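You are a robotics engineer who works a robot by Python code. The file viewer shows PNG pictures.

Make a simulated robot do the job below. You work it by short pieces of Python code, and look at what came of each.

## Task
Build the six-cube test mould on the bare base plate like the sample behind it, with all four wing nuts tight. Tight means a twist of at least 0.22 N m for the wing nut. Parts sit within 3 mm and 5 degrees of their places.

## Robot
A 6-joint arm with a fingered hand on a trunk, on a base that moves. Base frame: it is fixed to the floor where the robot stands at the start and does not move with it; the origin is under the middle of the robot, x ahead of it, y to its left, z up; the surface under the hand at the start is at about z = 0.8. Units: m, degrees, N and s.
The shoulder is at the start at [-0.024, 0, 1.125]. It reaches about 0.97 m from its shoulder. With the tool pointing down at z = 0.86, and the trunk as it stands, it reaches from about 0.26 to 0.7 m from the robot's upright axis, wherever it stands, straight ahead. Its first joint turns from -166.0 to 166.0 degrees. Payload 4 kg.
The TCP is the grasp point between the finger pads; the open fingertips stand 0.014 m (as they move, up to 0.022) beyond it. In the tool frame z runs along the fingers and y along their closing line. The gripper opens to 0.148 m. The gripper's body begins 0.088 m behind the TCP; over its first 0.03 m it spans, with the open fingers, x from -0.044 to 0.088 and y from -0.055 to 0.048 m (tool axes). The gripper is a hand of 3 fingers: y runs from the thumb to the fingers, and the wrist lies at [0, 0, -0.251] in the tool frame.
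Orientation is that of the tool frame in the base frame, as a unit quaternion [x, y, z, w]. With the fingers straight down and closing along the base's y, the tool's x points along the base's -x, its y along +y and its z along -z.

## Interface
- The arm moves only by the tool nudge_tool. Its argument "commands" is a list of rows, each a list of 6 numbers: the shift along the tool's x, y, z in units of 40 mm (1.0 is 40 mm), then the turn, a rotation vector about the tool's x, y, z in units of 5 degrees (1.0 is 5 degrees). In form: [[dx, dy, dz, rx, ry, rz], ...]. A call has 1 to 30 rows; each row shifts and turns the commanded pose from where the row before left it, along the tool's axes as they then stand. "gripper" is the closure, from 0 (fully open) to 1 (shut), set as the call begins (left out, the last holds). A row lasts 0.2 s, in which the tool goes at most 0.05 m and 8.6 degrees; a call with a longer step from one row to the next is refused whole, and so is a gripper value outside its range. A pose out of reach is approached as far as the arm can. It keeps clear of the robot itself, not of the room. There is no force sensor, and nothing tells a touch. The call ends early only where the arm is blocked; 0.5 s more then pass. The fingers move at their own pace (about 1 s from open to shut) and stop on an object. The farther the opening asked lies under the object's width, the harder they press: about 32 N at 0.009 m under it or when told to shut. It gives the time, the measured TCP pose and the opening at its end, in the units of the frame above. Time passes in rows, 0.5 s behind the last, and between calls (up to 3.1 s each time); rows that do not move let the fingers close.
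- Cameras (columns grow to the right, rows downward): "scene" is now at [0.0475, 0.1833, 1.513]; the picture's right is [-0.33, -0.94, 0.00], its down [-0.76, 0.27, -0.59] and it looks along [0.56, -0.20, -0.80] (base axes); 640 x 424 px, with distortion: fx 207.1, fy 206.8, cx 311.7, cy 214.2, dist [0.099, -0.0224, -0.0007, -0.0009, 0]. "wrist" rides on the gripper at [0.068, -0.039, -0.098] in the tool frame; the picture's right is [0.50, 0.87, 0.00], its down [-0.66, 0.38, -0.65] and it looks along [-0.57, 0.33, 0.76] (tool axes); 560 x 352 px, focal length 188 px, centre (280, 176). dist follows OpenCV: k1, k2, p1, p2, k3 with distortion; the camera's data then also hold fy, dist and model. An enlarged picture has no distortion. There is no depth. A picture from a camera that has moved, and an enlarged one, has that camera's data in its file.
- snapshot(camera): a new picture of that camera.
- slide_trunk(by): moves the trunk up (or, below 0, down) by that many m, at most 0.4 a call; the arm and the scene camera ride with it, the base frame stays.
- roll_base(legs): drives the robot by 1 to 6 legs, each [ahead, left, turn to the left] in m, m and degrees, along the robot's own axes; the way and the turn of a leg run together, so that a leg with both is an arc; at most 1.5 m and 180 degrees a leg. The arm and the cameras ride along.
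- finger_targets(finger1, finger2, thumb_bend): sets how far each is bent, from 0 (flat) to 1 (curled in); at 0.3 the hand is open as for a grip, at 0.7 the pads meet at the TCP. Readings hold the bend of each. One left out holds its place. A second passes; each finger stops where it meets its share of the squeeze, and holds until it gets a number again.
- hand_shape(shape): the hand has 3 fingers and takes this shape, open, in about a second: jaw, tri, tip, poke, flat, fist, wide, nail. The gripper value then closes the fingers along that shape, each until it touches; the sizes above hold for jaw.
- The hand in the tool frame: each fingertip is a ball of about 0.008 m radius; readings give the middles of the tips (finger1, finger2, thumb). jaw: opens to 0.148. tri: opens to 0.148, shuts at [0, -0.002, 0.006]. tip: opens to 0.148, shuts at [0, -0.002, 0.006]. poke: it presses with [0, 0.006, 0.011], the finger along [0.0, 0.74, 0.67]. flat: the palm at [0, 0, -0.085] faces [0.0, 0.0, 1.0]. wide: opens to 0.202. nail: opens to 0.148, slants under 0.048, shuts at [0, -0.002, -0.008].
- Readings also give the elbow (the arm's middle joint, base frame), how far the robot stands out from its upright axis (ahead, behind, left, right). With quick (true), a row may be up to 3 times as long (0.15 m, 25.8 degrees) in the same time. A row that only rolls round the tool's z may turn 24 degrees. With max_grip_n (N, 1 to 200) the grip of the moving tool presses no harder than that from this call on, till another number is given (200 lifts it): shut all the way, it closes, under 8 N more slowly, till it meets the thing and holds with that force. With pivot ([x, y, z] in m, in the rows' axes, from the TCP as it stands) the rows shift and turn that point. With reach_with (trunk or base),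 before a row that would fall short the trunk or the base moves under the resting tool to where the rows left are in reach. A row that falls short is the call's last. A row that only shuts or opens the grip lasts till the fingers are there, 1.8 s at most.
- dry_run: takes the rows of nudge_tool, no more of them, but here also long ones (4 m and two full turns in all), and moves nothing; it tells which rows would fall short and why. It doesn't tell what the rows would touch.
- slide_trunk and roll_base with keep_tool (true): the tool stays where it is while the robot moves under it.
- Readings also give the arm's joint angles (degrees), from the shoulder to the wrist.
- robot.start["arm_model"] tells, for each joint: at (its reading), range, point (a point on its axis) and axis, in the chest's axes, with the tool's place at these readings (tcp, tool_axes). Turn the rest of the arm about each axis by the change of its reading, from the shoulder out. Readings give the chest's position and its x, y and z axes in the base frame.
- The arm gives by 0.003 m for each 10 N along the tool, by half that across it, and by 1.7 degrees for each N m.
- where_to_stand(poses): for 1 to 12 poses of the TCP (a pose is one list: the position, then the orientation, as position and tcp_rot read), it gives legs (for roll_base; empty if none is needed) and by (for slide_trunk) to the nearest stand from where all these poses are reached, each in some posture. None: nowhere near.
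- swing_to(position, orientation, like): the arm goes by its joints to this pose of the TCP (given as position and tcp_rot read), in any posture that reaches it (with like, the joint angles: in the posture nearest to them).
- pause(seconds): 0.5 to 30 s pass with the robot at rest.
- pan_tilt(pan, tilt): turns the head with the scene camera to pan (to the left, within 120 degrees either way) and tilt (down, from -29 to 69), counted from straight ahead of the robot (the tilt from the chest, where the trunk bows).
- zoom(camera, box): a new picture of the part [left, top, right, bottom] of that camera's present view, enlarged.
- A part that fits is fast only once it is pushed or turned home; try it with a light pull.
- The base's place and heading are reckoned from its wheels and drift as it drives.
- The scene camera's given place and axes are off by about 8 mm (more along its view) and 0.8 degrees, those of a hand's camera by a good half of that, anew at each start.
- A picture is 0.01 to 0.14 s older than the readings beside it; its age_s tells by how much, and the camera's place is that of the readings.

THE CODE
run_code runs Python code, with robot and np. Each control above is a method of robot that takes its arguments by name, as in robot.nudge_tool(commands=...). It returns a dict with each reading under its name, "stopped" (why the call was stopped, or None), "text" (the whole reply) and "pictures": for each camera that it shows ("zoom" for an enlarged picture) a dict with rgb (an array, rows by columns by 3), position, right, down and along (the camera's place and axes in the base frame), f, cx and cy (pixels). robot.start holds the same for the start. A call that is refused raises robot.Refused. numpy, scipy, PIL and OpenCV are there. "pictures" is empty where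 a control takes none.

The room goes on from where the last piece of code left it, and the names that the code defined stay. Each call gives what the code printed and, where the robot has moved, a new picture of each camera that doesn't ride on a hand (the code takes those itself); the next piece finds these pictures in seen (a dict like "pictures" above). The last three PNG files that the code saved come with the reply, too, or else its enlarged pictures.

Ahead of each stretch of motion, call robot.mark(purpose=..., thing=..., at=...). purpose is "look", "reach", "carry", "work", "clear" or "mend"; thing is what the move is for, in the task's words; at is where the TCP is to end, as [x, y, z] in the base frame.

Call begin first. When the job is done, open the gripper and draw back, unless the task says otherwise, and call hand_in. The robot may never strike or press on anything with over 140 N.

Request:
begin()

```text
The code runs in /workdir/runs/start0.
time_s: 0.0
position: [0.4265, 0.1706, 1.0329]
tcp_rot: [0.0, 1.0, 0.0, 0.001]
opening: 0.1476
shape: jaw
bend: [0.3, 0.3, 0.3]
fingertips: [[0.0717, 0.0411, 0.0056], [-0.0711, 0.0408, 0.0055], [-0.0001, -0.0826, 0.0048]]
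joint angles: [-21.8, 15.6, 0.0, 103.4, -3.5, 54.0, -66.3]
elbow: [0.1487, 0.0537, 1.4549]
trunk travel left (down, up): [-0.275, 0.042]
robot x, y, heading: [0.0034, -0.0033, -0.0]
stands out: [0.509, 0.278, 0.353, 0.26]
chest position: [-0.0545, -0.0002, 1.1291]
chest axes: [[0.9912, 0.0, -0.1322], [0.0, 1.0, 0.0], [0.1322, 0.0, 0.9912]]
head pan, tilt: [-19.5, 53.5]
at 0 s; pictures: scene
```

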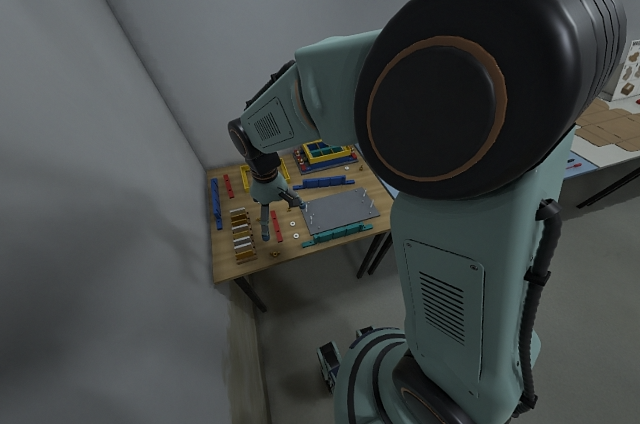

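```python
from PIL import Image
import json
print({k:v for k,v in robot.start.items() if k not in('pictures','text')})
z=robot.zoom(camera="scene",box=[200,130,400,290])
p=z['pictures']['zoom']
print({k:v for k,v in p.items() if k!='rgb'}, p['rgb'].shape)
Image.fromarray(p['rgb']).save('z0.png')
w=robot.snapshot(camera="wrist")
p=w['pictures']['wrist']
print({k:v for k,v in p.items() if k!='rgb'}, p['rgb'].shape)
Image.fromarray(p['rgb']).save('w0.png')
```

```text
{'stopped': None, 'time_s': 0.0, 'position': [0.4265, 0.1706, 1.0329], 'tcp_rot': [0.0, 1.0, 0.0, 0.001], 'opening': 0.1476, 'shape': 'jaw', 'bend': [0.3, 0.3, 0.3], 'fingertips': [[0.0717, 0.0411, 0.0056], [-0.0711, 0.0408, 0.0055], [-0.0001, -0.0826, 0.0048]], 'joint angles': [-21.8, 15.6, 0.0, 103.4, -3.5, 54.0, -66.3], 'elbow': [0.1487, 0.0537, 1.4549], 'trunk travel left (down, up)': [-0.275, 0.042], 'robot x, y, heading': [0.0034, -0.0033, -0.0], 'stands out': [0.509, 0.278, 0.353, 0.26], 'chest position': [-0.0545, -0.0002, 1.1291], 'chest axes': [[0.9912, 0.0, -0.1322], [0.0, 1.0, 0.0], [0.1322, 0.0, 0.9912]], 'head pan, tilt': [-19.5, 53.5], 'arm_model': {'at': [-21.79, 15.61, 0.0, 103.35, -3.47, 54.02, -66.34], 'range': [[-164.0, 164.0], [-84.0, 118.0], [0.0, 0.0], [2.0, 147.0], [-164.0, 164.0], [-115.0, 115.0], [-172.0, 172.0]], 'point': [[0.03, 0.0, -0.1675], [0.03, 0.0, 0.0], [0.0581, 0.0112, 0.1082], [0.1576, 0.051, 0.3504], [0.2645, 0.0937, 0.3301], [0.4554, 0.1701, 0.2163], [0.4647, 0.1701, 0.1469]], 'axis': [[0.0, 0.0, -1.0], [-0.3712, 0.9286, 0.0], [0.0, 0.0, 0.0], [-0.3712, 0.9286, 0.0], [0.8124, 0.3248, -0.4842], [-0.3978, 0.916, -0.053], [0.1324, 0.0001, -0.9912]], 'slides': [False, False, False, False, False, False, False], 'tcp': [0.4886, 0.1701, -0.0322], 'tool_axes': [[-0.9912, -0.0001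, -0.1324], [-0.0001, 1.0, 0.0001], [0.1324, 0.0001, -0.9912]]}}
{'position': array([0.0475, 0.1833, 1.513 ]), 'right': array([-0.334 , -0.9426,  0.    ]), 'down': array([-0.7578,  0.2686, -0.5947]), 'along': array([ 0.5605, -0.1987, -0.8039]), 'f': 553.8, 'cx': 349.0, 'cy': 221.7, 'age_s': 0.034} (422, 640, 3)
{'position': array([0.359 , 0.1294, 1.1305]), 'right': array([-5.006e-01,  8.657e-01, -5.000e-04]), 'down': array([0.6549, 0.379 , 0.6539]), 'along': array([ 0.5662,  0.327 , -0.7566]), 'f': 188.1, 'cx': 280.0, 'cy': 176.0, 'age_s': 0.039} (352, 560, 3)
at 0 s; pictures: z0.png, w0.png
```

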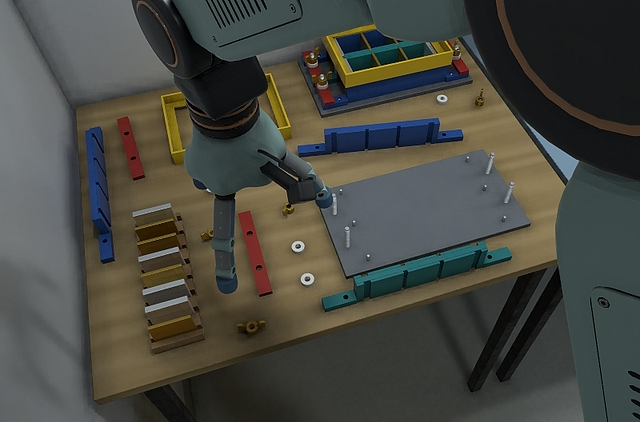

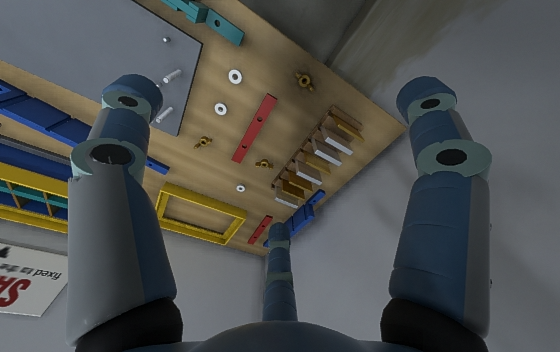

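```python
def Z(cam,box,name=None):
    z=robot.zoom(camera=cam,box=box)
    p=z['pictures']['zoom']
    if name: Image.fromarray(p['rgb']).save(name)
    return p
zs1=Z("scene",[290,130,370,183],'a.png')
zs2=Z("scene",[290,185,396,255],'b.png')
zs3=Z("scene",[205,195,311,265],'c.png')
for p in (zs1,zs2,zs3): print({k:v for k,v in p.items() if k!='rgb'}, p['rgb'].shape)
```

```text
{'position': array([0.0475, 0.1833, 1.513 ]), 'right': array([-0.334 , -0.9426,  0.    ]), 'down': array([-0.7578,  0.2686, -0.5947]), 'along': array([ 0.5605, -0.1987, -0.8039]), 'f': 1668.6, 'cx': 174.3, 'cy': 669.9, 'age_s': 0.034} (422, 640, 3)
{'position': array([0.0475, 0.1833, 1.513 ]), 'right': array([-0.334 , -0.9426,  0.    ]), 'down': array([-0.7578,  0.2686, -0.5947]), 'along': array([ 0.5605, -0.1987, -0.8039]), 'f': 1252.7, 'cx': 134.1, 'cy': 176.1, 'age_s': 0.034} (422, 640, 3)
{'position': array([0.0475, 0.1833, 1.513 ]), 'right': array([-0.334 , -0.9426,  0.    ]), 'down': array([-0.7578,  0.2686, -0.5947]), 'along': array([ 0.5605, -0.1987, -0.8039]), 'f': 1252.7, 'cx': 636.7, 'cy': 116.1, 'age_s': 0.034} (422, 640, 3)
at 0 s; pictures: a.png, b.png, c.png
```

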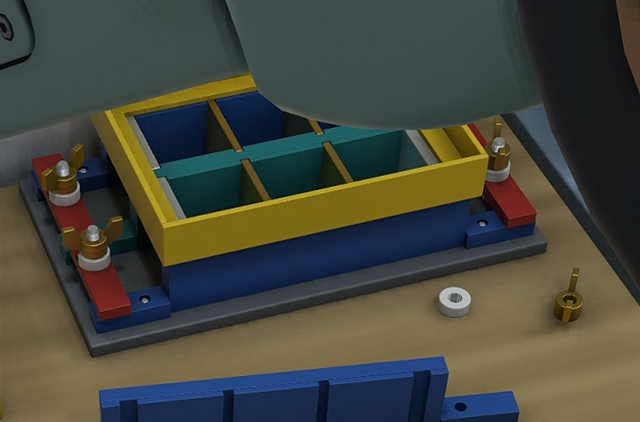

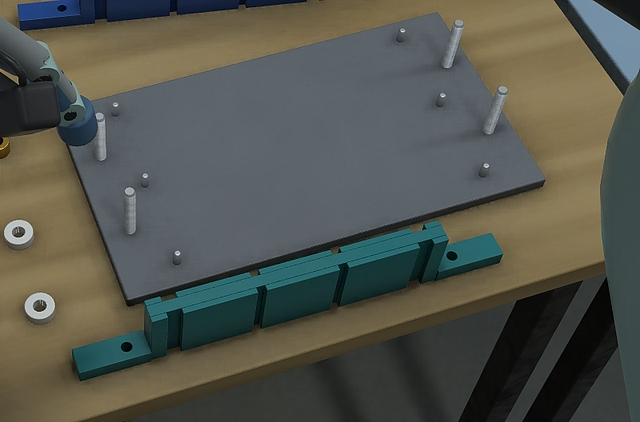

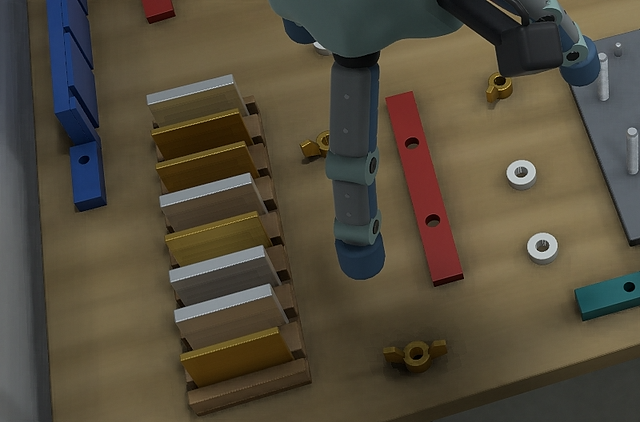

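```python
zs4=Z("scene",[205,150,295,210],'a.png')
zs5=Z("scene",[285,160,375,220],'b.png')
zw1=Z("wrist",[0,150,280,326],'c.png')
```

```text
at 0 s; pictures: a.png, b.png, c.png
```

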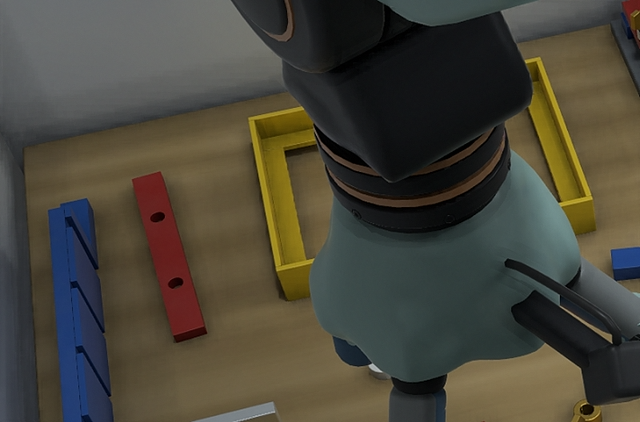

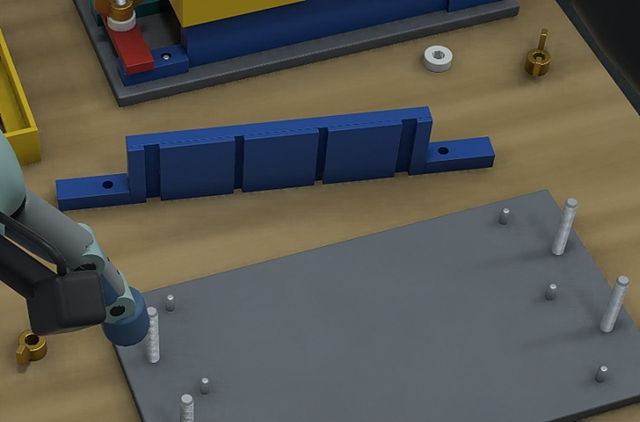

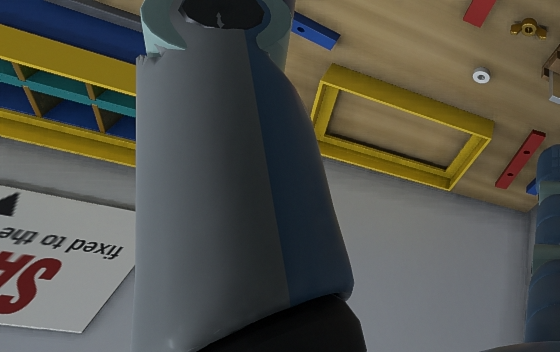

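```python
lib = r'''
import numpy as np, cv2, pickle, os
from PIL import Image, ImageDraw
from scipy.spatial.transform import Rotation as Rot
def camR(p): return np.array([p['right'],p['down'],p['along']],float)
def proj(p,P):
    P=np.asarray(P,float); q=(P-p['position'])@camR(p).T
    return np.stack([p['f']*q[...,0]/q[...,2]+p['cx'],p['f']*q[...,1]/q[...,2]+p['cy']],-1)
def ray(p,uv):
    uv=np.asarray(uv,float)
    d=np.stack([(uv[...,0]-p['cx'])/p['f'],(uv[...,1]-p['cy'])/p['f'],np.ones(uv.shape[:-1])],-1)@camR(p)
    return d/np.linalg.norm(d,axis=-1,keepdims=True)
def hit(p,uv,z):
    d=ray(p,uv); t=(z-p['position'][2])/d[...,2]
    return p['position']+d*t[...,None]
def tri(obs):
    A=np.zeros((3,3));b=np.zeros(3)
    for p,uv in obs:
        d=ray(p,uv);M=np.eye(3)-np.outer(d,d);A+=M;b+=M@p['position']
    X=np.linalg.solve(A,b)
    return X,[float(np.linalg.norm(np.cross(ray(p,uv),X-p['position']))) for p,uv in obs]
def sample(pics,P):
    out=np.zeros(P.shape[:2]+(3,),np.uint8); best=np.zeros(P.shape[:2])
    for p in pics:
        q=(P-p['position'])@camR(p).T
        u=p['f']*q[...,0]/q[...,2]+p['cx'];v=p['f']*q[...,1]/q[...,2]+p['cy']
        h,w=p['rgb'].shape[:2]
        m=np.minimum(np.minimum(u,w-1-u),np.minimum(v,h-1-v))
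        sc=np.where((m>0)&(q[...,2]>0),p['f']+np.clip(m,0,100)*0.01,0)
        im=cv2.remap(p['rgb'],u.astype(np.float32),v.astype(np.float32),cv2.INTER_CUBIC)
        k=sc>best; out[k]=im[k]; best[k]=sc[k]
    return out
def ortho(pics,z,xr,yr,res,grid=0.05,name=None,gain=1.0):
    xs=np.arange(xr[1],xr[0],-res); ys=np.arange(yr[1],yr[0],-res)
    X,Y=np.meshgrid(xs,ys,indexing='ij')
    im=sample(pics,np.stack([X,Y,np.full_like(X,z)],-1))
    im=np.clip(im*gain,0,255).astype(np.uint8)
    I=Image.fromarray(im)
    if grid:
        d=ImageDraw.Draw(I,'RGBA')
        for x in np.arange(np.ceil(xr[0]/grid-1e-9)*grid,xr[1],grid):
            r=(xr[1]-x)/res; d.line([(0,r),(I.width,r)],fill=(255,255,255,60)); d.text((2,r-11),'%.3f'%x,fill=(255,255,0,255))
        for y in np.arange(np.ceil(yr[0]/grid-1e-9)*grid,yr[1],grid):
            c=(yr[1]-y)/res; d.line([(c,0),(c,I.height)],fill=(255,255,255,60)); d.text((c+2,2),'%.3f'%y,fill=(0,255,255,255))
    if name: I.save(name)
    return np.array(I)
'''
open('/workdir/lib.py','w').write(lib) if os.access('/workdir',os.W_OK) else None
exec(lib)
```

```text
Traceback (most recent call last):
  File "code4", line 49, in <module>
    open('/workdir/lib.py','w').write(lib) if os.access('/workdir',os.W_OK) else None
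                                              ^^
NameError: name 'os' is not defined. Did you forget to import 'os'?
at 0 s; pictures: none, as the robot has not moved
```

```python
import os
exec(lib)
def tiles(cam,box,tw):
    W,H=(640,424) if cam=='scene' else (560,352)
    th=tw*H/W
    l,t,r,b=box
    nx=max(1,int(np.ceil((r-l-tw)/(tw*0.88)))+1); ny=max(1,int(np.ceil((b-t-th)/(th*0.88)))+1)
    out=[]
    for x in (np.linspace(l,r-tw,nx) if nx>1 else [min(max(0,(l+r-tw)/2),W-tw)]):
        for y in (np.linspace(t,b-th,ny) if ny>1 else [min(max(0,(t+b-th)/2),H-th)]):
            out.append(Z(cam,[int(round(x)),int(round(y)),int(round(x+tw)),int(round(y+th))]))
    return out
S0=tiles('scene',[195,125,405,295],96)
print(len(S0),[p['f'] for p in S0])
W0=tiles('wrist',[0,0,420,290],94)
print(len(W0),[p['f'] for p in W0][:3])
ortho(S0,0.8,(0.25,0.95),(-0.35,0.55),0.0008,name='a.png',gain=1.3);
ortho(W0,0.8,(0.25,0.95),(-0.35,0.55),0.0008,name='b.png',gain=1.3);
```

```text
9 [1384.2, 1371.0, 1380.9, 1392.1, 1367.8, 1385.9, 1387.6, 1367.8, 1382.6]
30 [1120.7, 1120.7, 1120.7]
at 0 s; pictures: a.png, b.png
```

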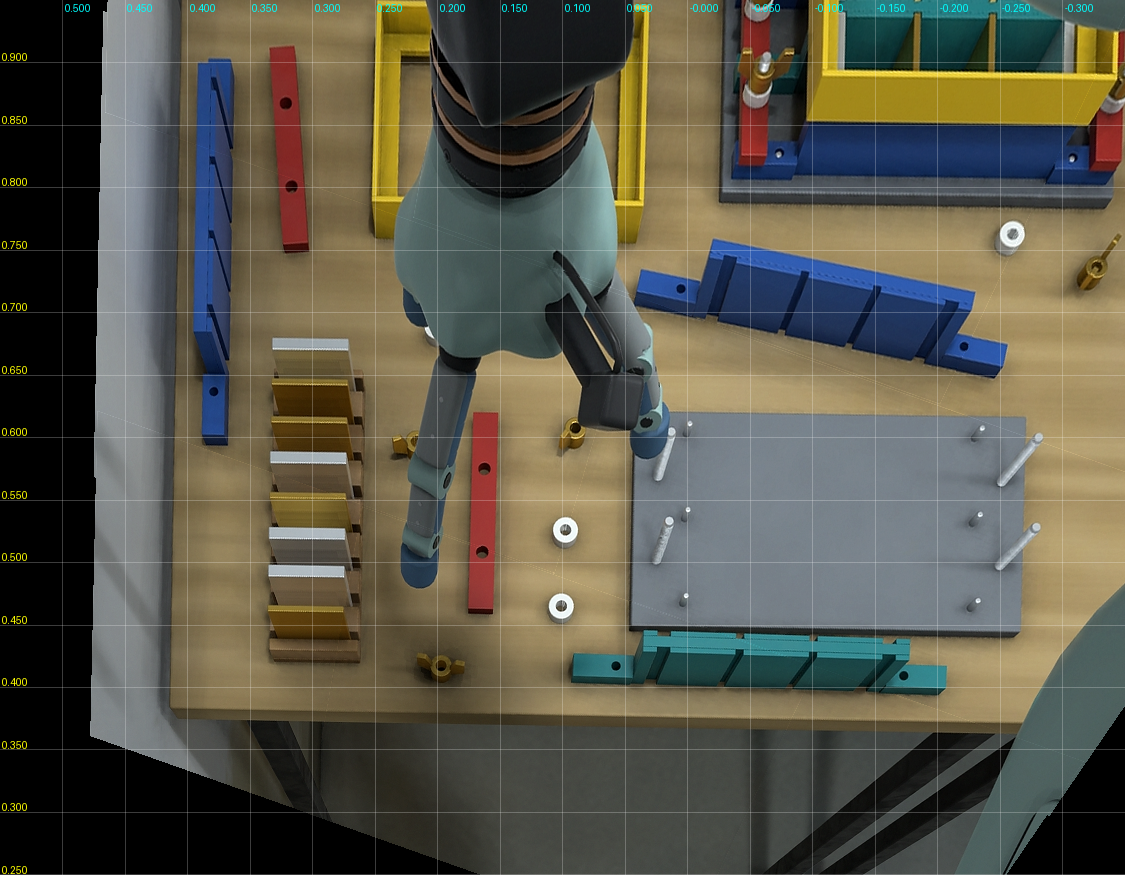

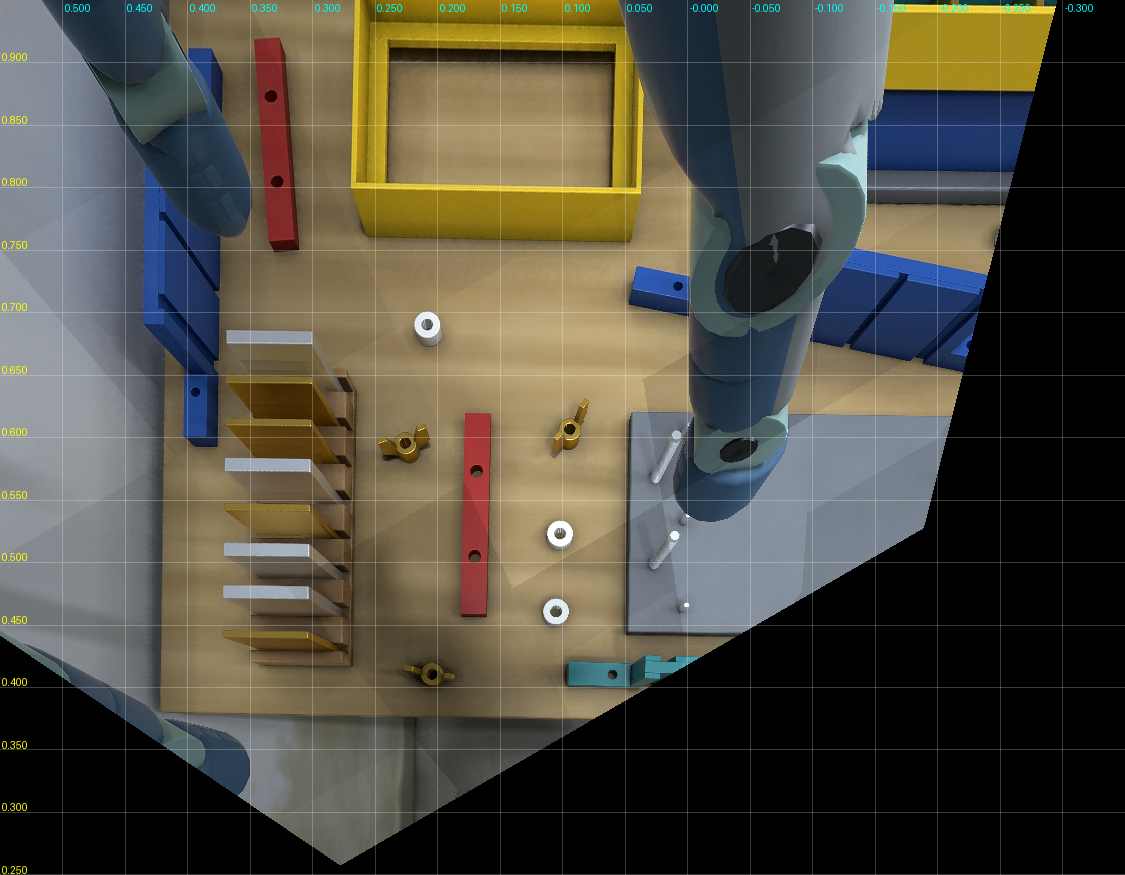

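```python
def view(pics,center,half,name=None,size=(1100,800),gain=1.3,pts=None,up=(0,0,1)):
    # virtual pinhole camera at the same place, looking at 'center'; half = half-width in m at that distance
    C=pics[0]['position']; a=np.array(center,float)-C; D=np.linalg.norm(a); a/=D
    r=np.cross(a,up); r/=np.linalg.norm(r); d=np.cross(a,r)
    f=size[0]/2*D/half
    v={'position':C.copy(),'right':r,'down':d,'along':a,'f':f,'cx':size[0]/2,'cy':size[1]/2}
    U,V=np.meshgrid(np.arange(size[0]),np.arange(size[1]))
    P=C+ray(v,np.stack([U,V],-1))
    v['rgb']=np.clip(sample(pics,P)*float(gain),0,255).astype(np.uint8)
    if name: Image.fromarray(v['rgb']).save(name)
    return v
v=view(S0,(0.86,-0.17,0.84),0.2,'a.png')
v=view(W0,(0.86,-0.17,0.84),0.25,'b.png')
v=view(S0,(0.43,-0.06,0.82),0.17,'c.png')
```

```text
at 0 s; pictures: a.png, b.png, c.png
```

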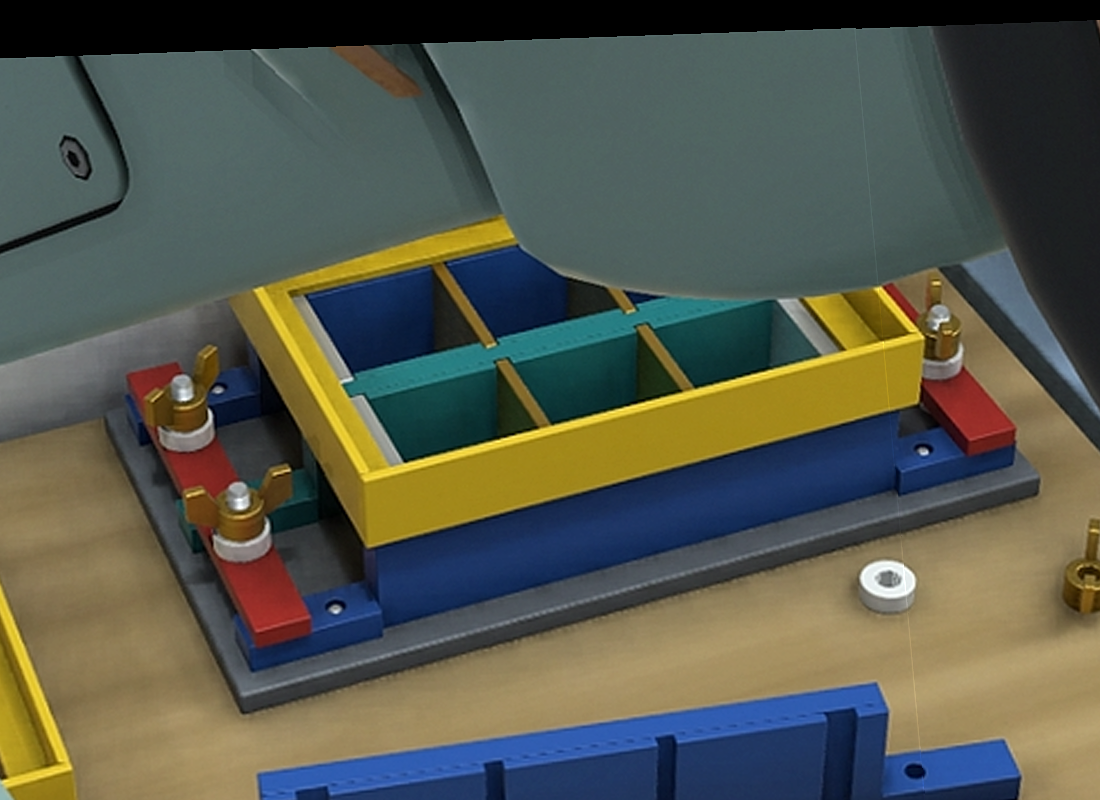

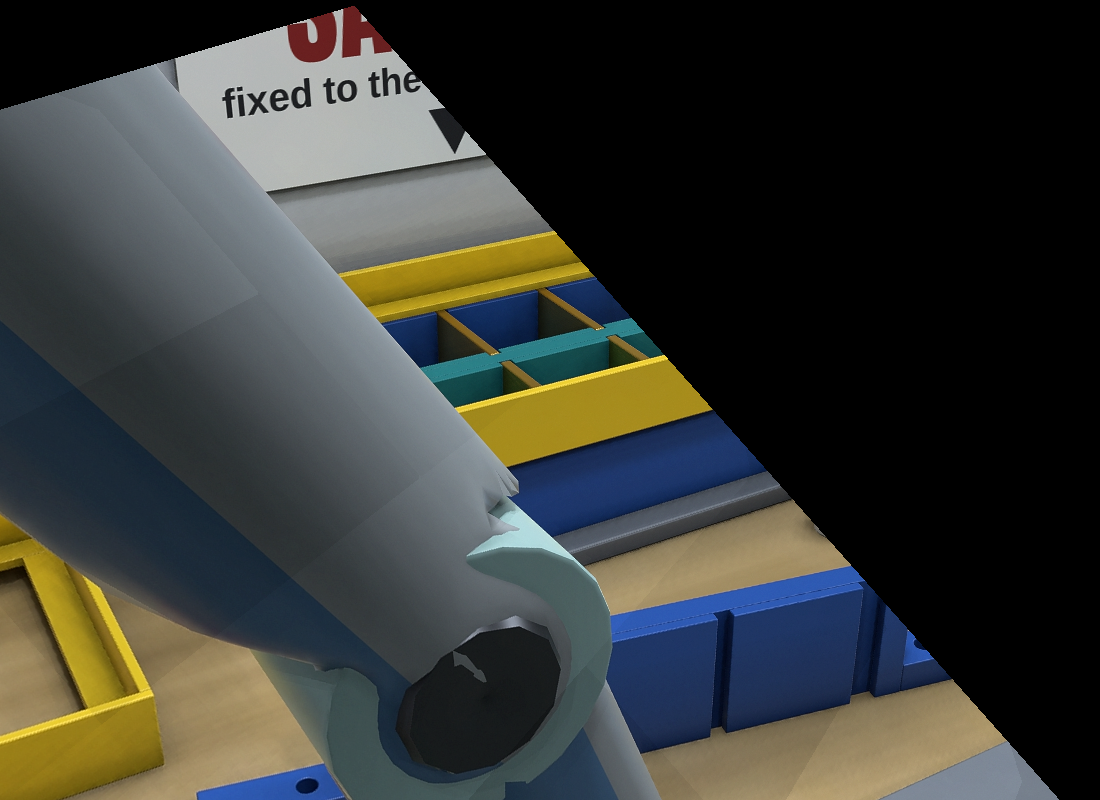

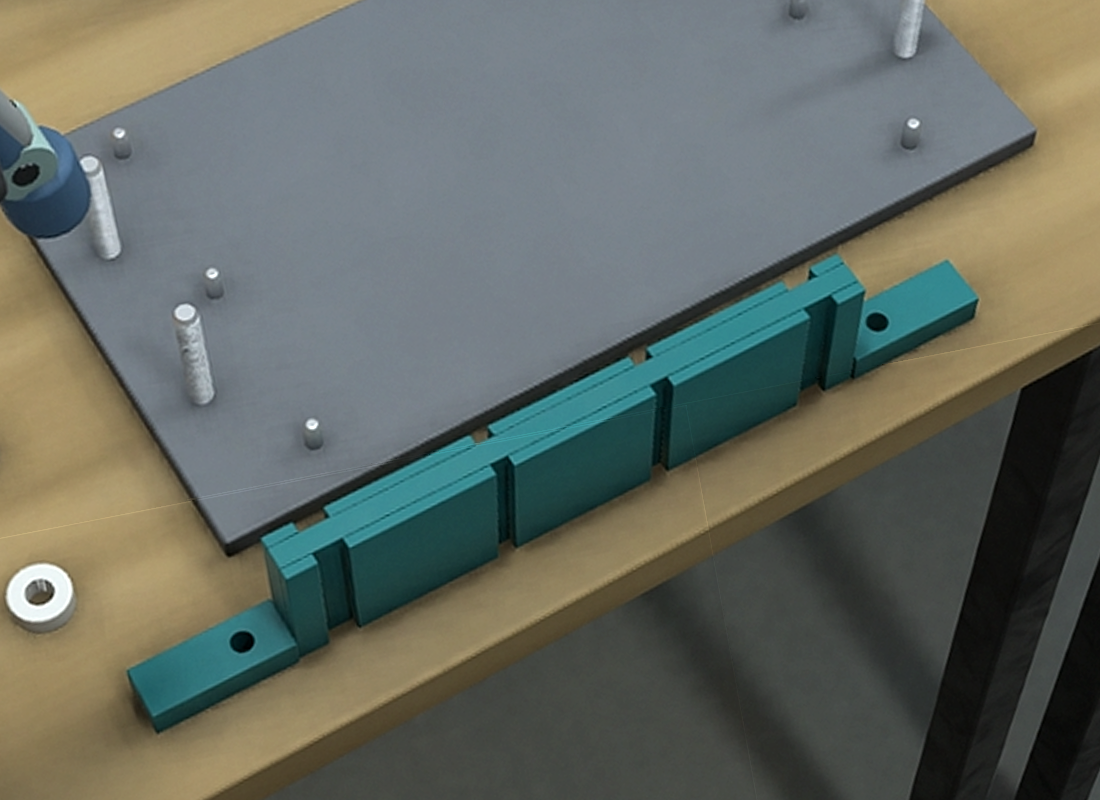

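```python
def Rdown(yaw):
    # tool z down; yaw 0: tool y along base +y ; yaw about base z (deg)
    return Rot.from_euler('z',yaw,degrees=True)*Rot.from_quat([0,1,0,0])
def pose(p,yaw): return list(map(float,p))+list(map(float,Rdown(yaw).as_quat()))
P={'teal':pose((0.41,-0.055,0.84),-90),'blueA':pose((0.69,-0.105,0.84),-100),'blueB':pose((0.745,0.38,0.84),0),
'frame':pose((0.77,0.15,0.84),-90),'bar2':pose((0.82,0.32,0.815),0),'nut4':pose((0.725,-0.32,0.82),0),'nut1':pose((0.41,0.2,0.82),0),
'stud':pose((0.5,-0.25,0.85),0),'stud2':pose((0.5,0.025,0.95),0),'tealup':pose((0.41,-0.055,0.93),-90)}
for k,v in P.items():
    r=robot.where_to_stand(poses=[v]); print(k,r['text'])
r=robot.where_to_stand(poses=list(P.values())); print(r['text'])
```

```text
teal legs: []
by: 0.0
blueA legs: [[0.15, 0.0, 0.0]]
by: 0.0
blueB legs: [[0.3, 0.075, 0.0]]
by: -0.1
frame legs: [[0.225, 0.075, 0.0]]
by: 0.0
bar2 legs: [[0.375, 0.075, 0.0]]
by: -0.2
nut4 legs: [[0.225, -0.075, 0.0]]
by: 0.0
nut1 legs: []
by: 0.0
stud legs: []
by: 0.0
stud2 legs: []
by: 0.0
tealup legs: []
by: 0.0
legs: [[0.225, 0.075, 0.0], [0.0, 0.0, -15.0]]
by: -0.2
at 0 s; pictures: scene
```

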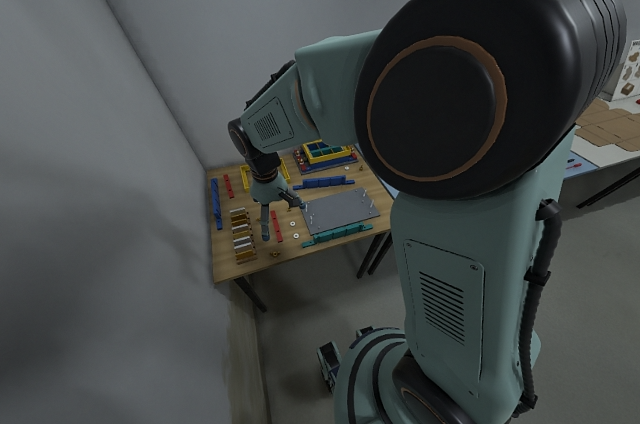

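```python
SA=tiles('scene',[0,0,640,424],220)
print(len(SA))
ortho(SA,0.0,(-0.3,1.2),(-0.8,0.8),0.0016,grid=0.1,name='a.png',gain=2.2);
v=view(SA,(0.3,0.0,0.4),0.9,'b.png',gain=2)
```

```text
16
at 0 s; pictures: a.png, b.png
```

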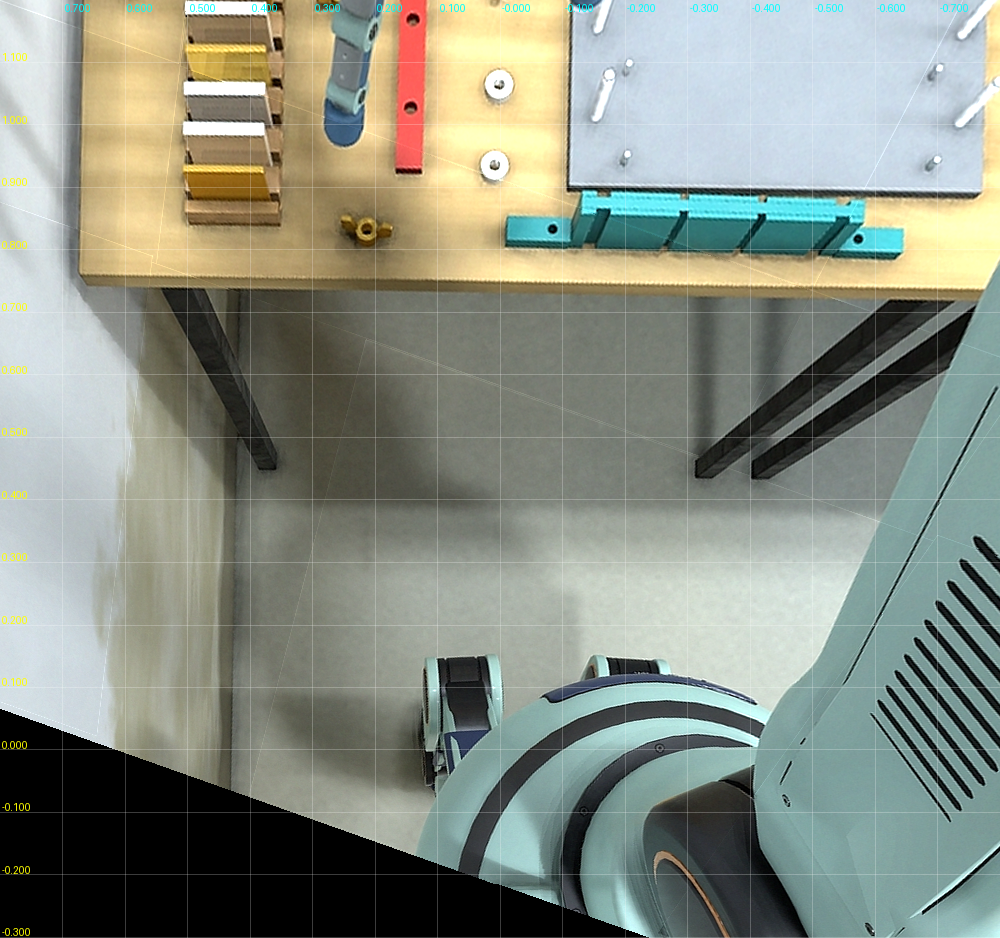

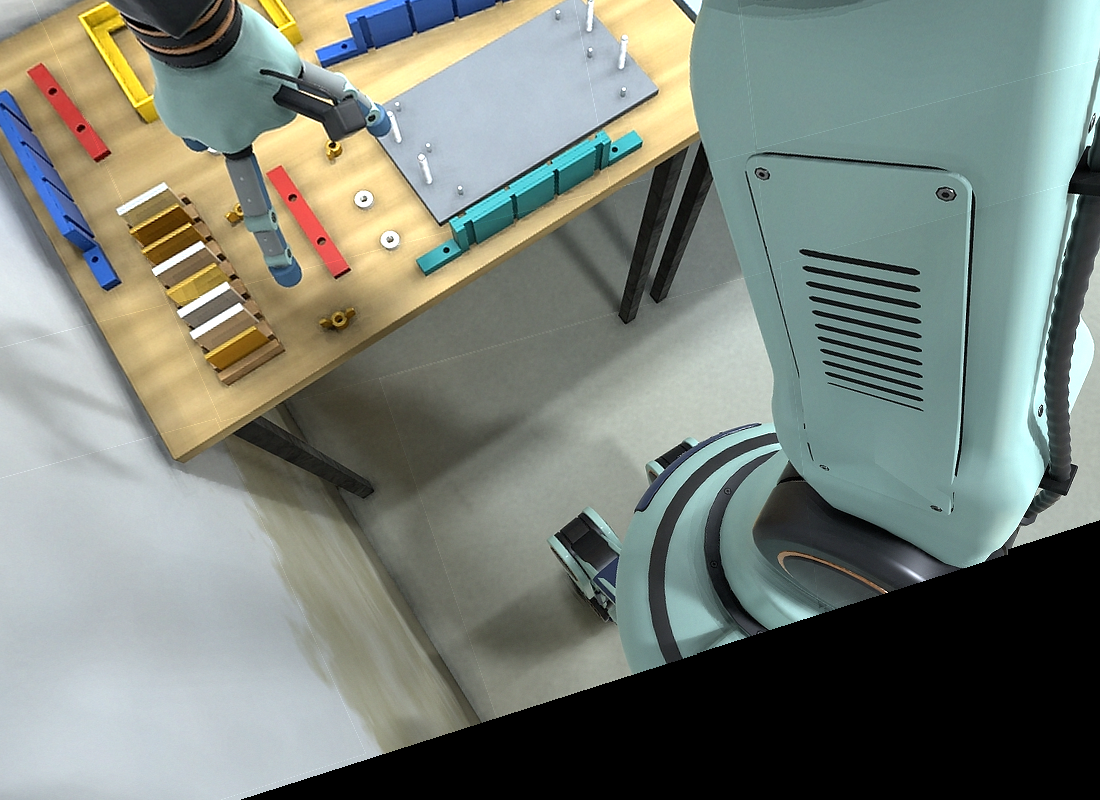

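```python
from scipy.spatial.transform import Slerp
class St: pass
st=St(); st.r=robot.start
st.cp=np.array(robot.start['position']); st.cR=Rdown(0)
LOG=[]
def meas(r=None):
    r=r or st.r
    return np.array(r['position']),Rot.from_quat(r['tcp_rot'])
def yawof(R):
    y=R.apply([0,1,0]); return np.degrees(np.arctan2(-y[0],y[1]))
def show(r=None):
    r=r or st.r; p,R=meas(r)
    print('t %.1f stop=%s pos %s yaw %.2f zax %s open %.4f'%(r['time_s'],r['stopped'],np.round(p,4),yawof(R),np.round(R.apply([0,0,1]),4),r['opening']))
    print('   meas-cmd mm',np.round((p-st.cp)*1000,1),'deg',np.round(np.degrees((R*st.cR.inv()).as_rotvec()),2),'bend',r.get('bend'),'tips',r.get('fingertips'))
    print('   q',r['joint angles'],'chest',r['chest position'],'base',r['robot x, y, heading'])
def Rt(yaw,tx=0,ty=0):
    return Rdown(yaw)*Rot.from_euler('xy',[tx,ty],degrees=True)
def plan(wps,v=0.045,w=8.0,blend=0.03,start=None,ramp=2.0,vend=None):
    # wps: list of (pos,Rot); returns list of poses, one per row, corners rounded, eased in and out
    pts=[start or (st.cp,st.cR)]+[(np.array(p,float),R) for p,R in wps]
    P=[];Q=[]
    for (p0,R0),(p1,R1) in zip(pts[:-1],pts[1:]):
        rv=(R0.inv()*R1).as_rotvec(); n=max(2,int(max(np.linalg.norm(p1-p0)/0.001,np.degrees(np.linalg.norm(rv))/0.25)))
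        t=np.arange(n)/n
        P.append(p0+(p1-p0)*t[:,None]); Q.append((R0*Rot.from_rotvec(rv*t[:,None])).as_quat())
    P=np.vstack(P+[pts[-1][0][None]]); Q=np.vstack(Q+[pts[-1][1].as_quat()[None]])
    for i in range(1,len(Q)):
        if Q[i]@Q[i-1]<0: Q[i]*=-1
    k=int(blend/0.001)
    if k>0 and len(pts)>2:
        P2=P.copy();Q2=Q.copy()
        for i in range(len(P)):
            h=min(k,i,len(P)-1-i); P2[i]=P[i-h:i+h+1].mean(0); Q2[i]=Q[i-h:i+h+1].mean(0)
        P,Q=P2,Q2
    R=Rot.from_quat(Q)
    ds=np.maximum(np.linalg.norm(np.diff(P,axis=0),axis=1)/v,np.degrees((R[:-1].inv()*R[1:]).magnitude())/w)+1e-9
    s=np.r_[0,np.cumsum(ds)]; L=s[-1]
    n=max(1,int(np.ceil(L+ramp*min(1,L/2)-1e-6)))
    i=np.arange(n)+0.5; sp=np.minimum(1,np.minimum(i,n-i)/max(ramp,1e-6)); u=np.cumsum(sp)/sp.sum()*L
    while L/sp.sum()*sp.max()>1.04:
        n+=1; i=np.arange(n)+0.5; sp=np.minimum(1,np.minimum(i,n-i)/max(ramp,1e-6)); u=np.cumsum(sp)/sp.sum()*L
    u[-1]=L
    sl=Slerp(s,R)
    return [(np.array([np.interp(x,s,P[:,j]) for j in range(3)]),sl(min(x,L))) for x in u]
def torows(poses,start=None):
    p,R=start or (st.cp,st.cR); rows=[]
    for p1,R1 in poses:
        rows.append([float(x) for x in np.r_[R.inv().apply(p1-p)/0.04,np.degrees((R.inv()*R1).as_rotvec())/5]]); p,R=p1,R1
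    return rows
def run(poses,quiet=False,**kw):
    for i in range(0,len(poses),30):
        ch=poses[i:i+30]
        r=robot.nudge_tool(commands=torows(ch),**kw)
        st.r=r; st.cp,st.cR=ch[-1][0].copy(),ch[-1][1]; LOG.append((st.cp.copy(),st.cR,{k:v for k,v in r.items() if k!='pictures'}))
        if r['stopped']: print('STOPPED',r['text']); break
    if not quiet: show()
    return r
def go(wps,v=0.045,w=8.0,blend=0.03,ramp=2.0,**kw): return run(plan(wps,v,w,blend,ramp=ramp),**kw)
def hold(n=1,**kw): return run([(st.cp,st.cR)]*n,**kw)
def dry(wps,**kw):
    r=robot.dry_run(commands=torows(plan(wps,**kw))[:30]); print(r['text']); return r
ps=plan([((0.41,-0.055,0.93),Rt(-90))]); print(len(ps)); print(np.round(torows(ps),2))
r=dry([((0.41,-0.055,0.93),Rt(-90)),((0.41,-0.055,0.82),Rt(-90))])
print(r.keys())
```

```text
14
[[ 0.01 -0.12  0.05  0.    0.    0.38]
 [ 0.01 -0.35  0.16  0.    0.    1.13]
 [-0.03 -0.47  0.21  0.    0.    1.5 ]
 [-0.09 -0.46  0.21  0.    0.    1.5 ]
 [-0.15 -0.45  0.21  0.    0.    1.5 ]
 [-0.21 -0.42  0.21  0.    0.    1.5 ]
 [-0.26 -0.39  0.21  0.    0.    1.5 ]
 [-0.31 -0.36  0.21  0.    0.    1.5 ]
 [-0.35 -0.31  0.21  0.    0.    1.5 ]
 [-0.39 -0.26  0.21  0.    0.    1.5 ]
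 [-0.42 -0.21  0.21  0.    0.    1.5 ]
 [-0.45 -0.15  0.21  0.    0.    1.5 ]
 [-0.35 -0.07  0.16  0.    0.    1.13]
 [-0.12 -0.01  0.05  0.    0.    0.38]]
every row is in reach
fingertips at the last pose, as now bent (base frame): [[0.45, 0.016, 0.814], [0.45, -0.126, 0.814], [0.327, -0.055, 0.814]]
dict_keys(['stopped', 'text', 'every row is in reach', 'fingertips at the last pose, as now bent (base frame)', 'pictures'])
at 0 s; pictures: scene
```

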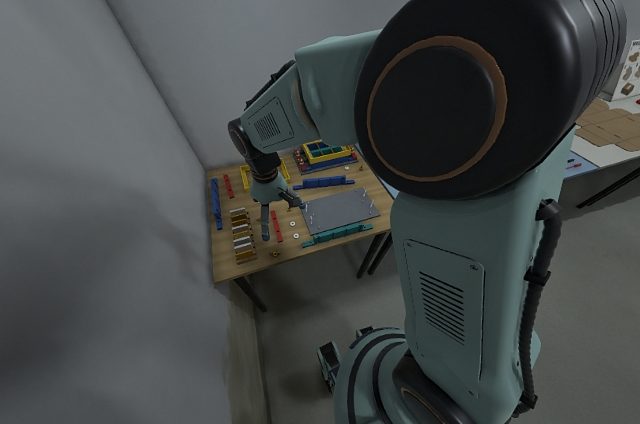

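```python
VW={};VS={}
def grabW(name,box=(0,0,560,352),tw=94):
    t=tiles('wrist',list(box),tw); VW[name]={'pics':t,'r':{k:v for k,v in st.r.items() if k!='pictures'}}; return t
def grabS(name,box,tw=106):
    t=tiles('scene',list(box),tw); VS[name]={'pics':t,'r':{k:v for k,v in st.r.items() if k!='pictures'}}; return t
W0=grabW('w0'); VS['s0']={'pics':S0,'r':VW['w0']['r']}
robot.mark(purpose="reach",thing="teal middle wall",at=[0.415,-0.055,0.84])
r=go([((0.414,-0.055,0.93),Rt(-90))],gripper=0.5)
W1=grabW('w1'); S1=grabS('s1',[195,115,405,295])
Image.fromarray(robot.snapshot(camera='wrist')['pictures']['wrist']['rgb']).save('a.png')
ortho(W1,0.8,(0.3,0.8),(-0.35,0.25),0.0005,name='b.png',gain=1.3);
v=view(S1,(0.62,0,0.82),0.45,'c.png')
```

```text
t 3.1 stop=None pos [ 0.4129 -0.0556  0.9283] yaw -89.92 zax [ 0.0028  0.0028 -1.    ] open 0.0741
   meas-cmd mm [-1.1 -0.6 -1.7] deg [ 0.16 -0.16  0.08] bend [0.5, 0.5, 0.5] tips [[0.0387, 0.0235, 0.006], [-0.0391, 0.0225, 0.006], [-0.0002, -0.045, 0.006]]
   q [7.6, 20.2, 0.0, 116.6, 2.1, 35.5, -9.3] chest [-0.0544, -0.0002, 1.1291] base [0.0034, -0.0033, -0.0]
at 3 s; pictures: scene, a.png, b.png, c.png
```

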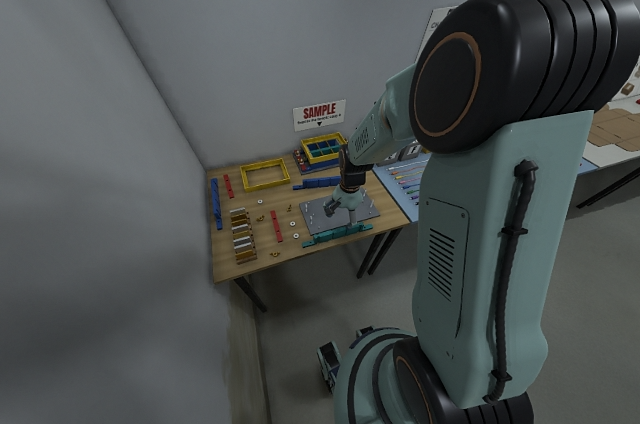

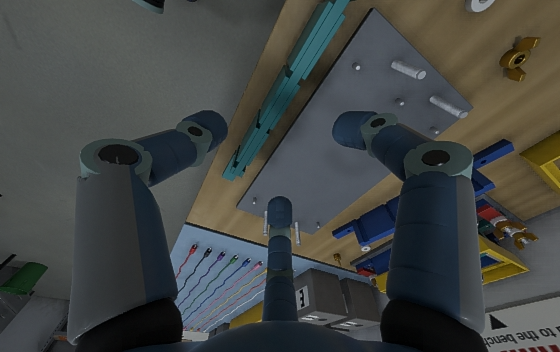

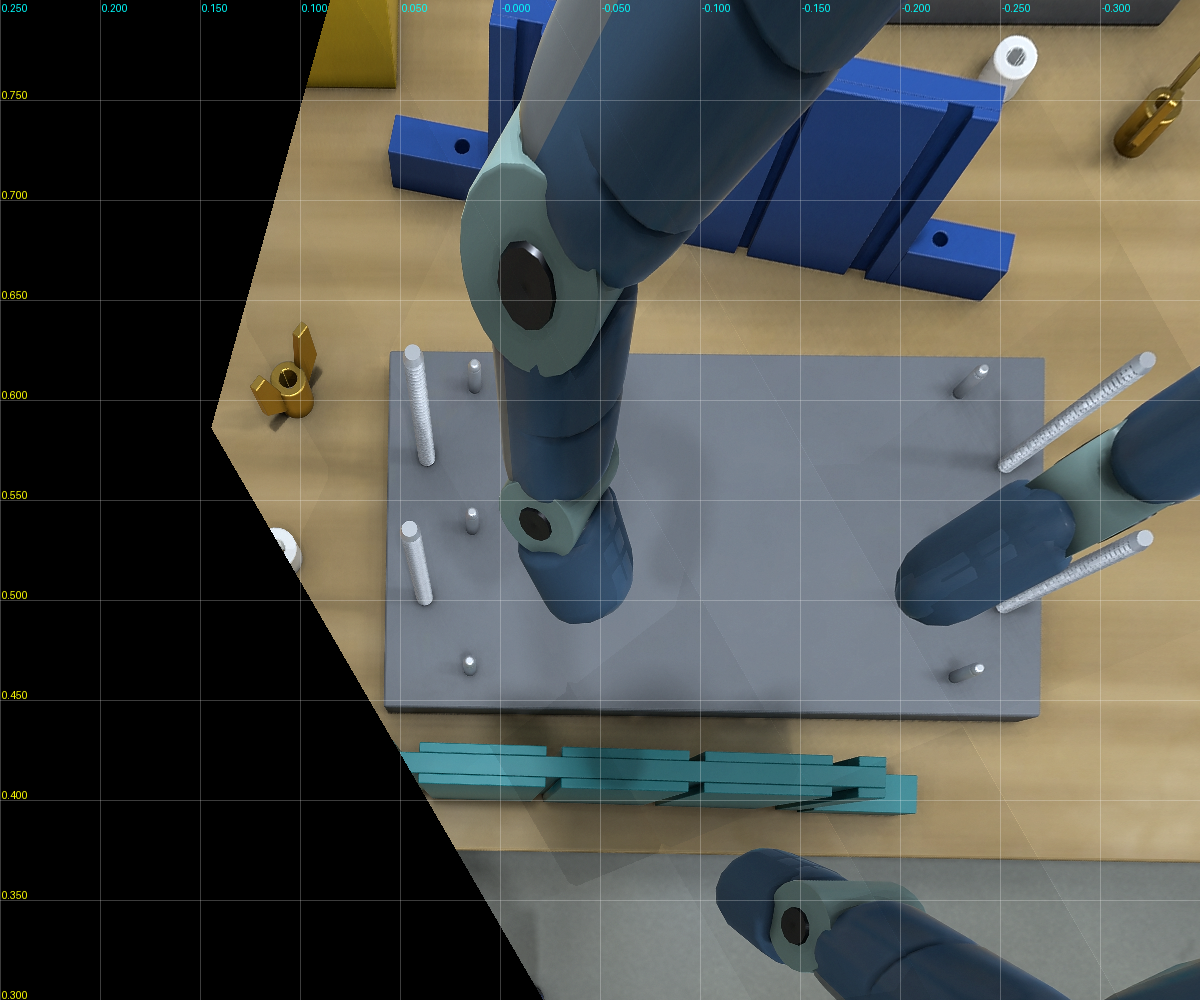

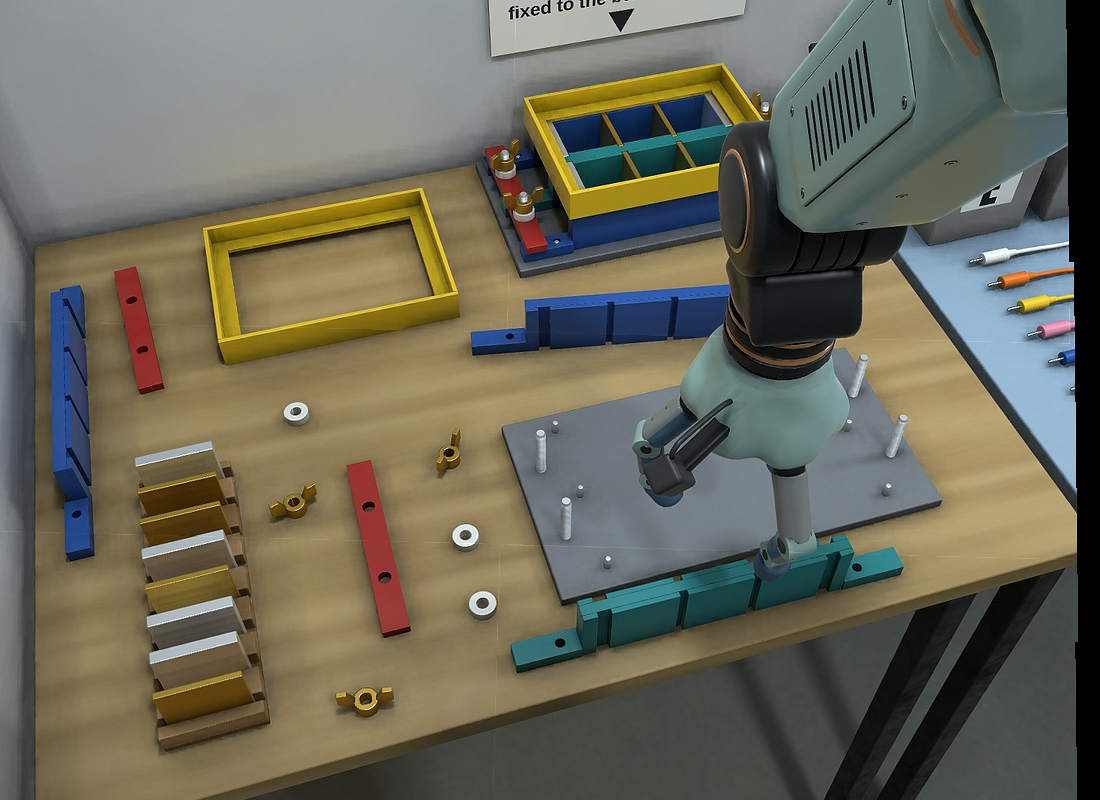

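```python
def tri2(obs):
    A=np.zeros((3,3));b=np.zeros(3);L=[]
    for C,X in obs:
        d=np.array(X)-C;d/=np.linalg.norm(d);M=np.eye(3)-np.outer(d,d);A+=M;b+=M@C;L.append((C,d))
    X=np.linalg.solve(A,b); return X,[round(1000*float(np.linalg.norm(np.cross(d,X-C))),2) for C,d in L]
o0=lambda c,r:(0.95-r*0.0008,0.55-c*0.0008,0.8)
o1=lambda c,r:(0.8-r*0.0005,0.25-c*0.0005,0.8)
Cs,C0,C1=S0[0]['position'],W0[0]['position'],W1[0]['position']
F={'studLN':[(Cs,o0(669,521)),(C0,o0(675,536)),(C1,o1(409,528))],
'studLF':[(Cs,o0(671,432)),(C0,o0(677,435)),(C1,o1(412,352))],
'studRN':[(Cs,o0(1036,527)),(C1,o1(1145,538))],
'studRF':[(Cs,o0(1038,437)),(C1,o1(1147,359))],
'dLN':[(Cs,o0(686,596)),(C0,o0(686,605)),(C1,o1(469,660))],
'dLM':[(Cs,o0(688,510)),(C1,o1(472,512))],
'dLF':[(Cs,o0(690,424)),(C1,o1(474,363))],
'dRN':[(Cs,o0(978,601)),(C1,o1(979,668))],
'dRF':[(Cs,o0(982,428)),(C1,o1(984,368))],
'holeAL':[(Cs,o0(681,289)),(C0,o0(678,286)),(C1,o1(462,146))],
'holeAR':[(Cs,o0(964,346)),(C1,o1(940,239))],
'cLF':[(C0,o0(631,413)),(C1,o1(390,351))],
'cLN':[(Cs,o0(630,627)),(C0,o0(627,633)),(C1,o1(385,706))],
}
for k,o in F.items(): 
    X,e=tri2(o); print(k,np.round(X,4),e)
print(C0,C1,Cs,S1[0]['position'])
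v=view(S1,(0.87,-0.15,0.85),0.2,'a.png')
Z('scene',[285,92,355,138],'b.png');
```

```text
studLN [0.4858 0.0339 0.8707] [2.55, 1.74, 0.89]
studLF [0.5494 0.0327 0.8699] [2.77, 1.71, 1.84]
studRN [ 0.4939 -0.245   0.8526] [0.82, 0.82]
studRF [ 0.562  -0.2464  0.8522] [1.71, 1.71]
dLN [0.4545 0.013  0.8341] [3.51, 1.45, 2.15]
dLM [0.505  0.0133 0.8528] [0.26, 0.26]
dLF [0.5729 0.0113 0.8451] [2.21, 2.21]
dRN [ 0.4604 -0.2238  0.8145] [0.22, 0.22]
dRF [ 0.5997 -0.2275  0.813 ] [2.06, 2.06]
holeAL [0.6941 0.0154 0.824 ] [4.23, 1.25, 3.57]
holeAR [ 0.6717 -0.2169  0.8045] [2.9, 2.9]
cLF [0.6026 0.0508 0.8207] [0.59, 0.59]
cLN [0.4386 0.0521 0.8205] [2.74, 1.26, 2.09]
[0.359  0.1294 1.1305] [0.3743 0.0111 1.0283] [0.0475 0.1833 1.513 ] [0.0476 0.1833 1.513 ]
at 3 s; pictures: a.png, b.png
```

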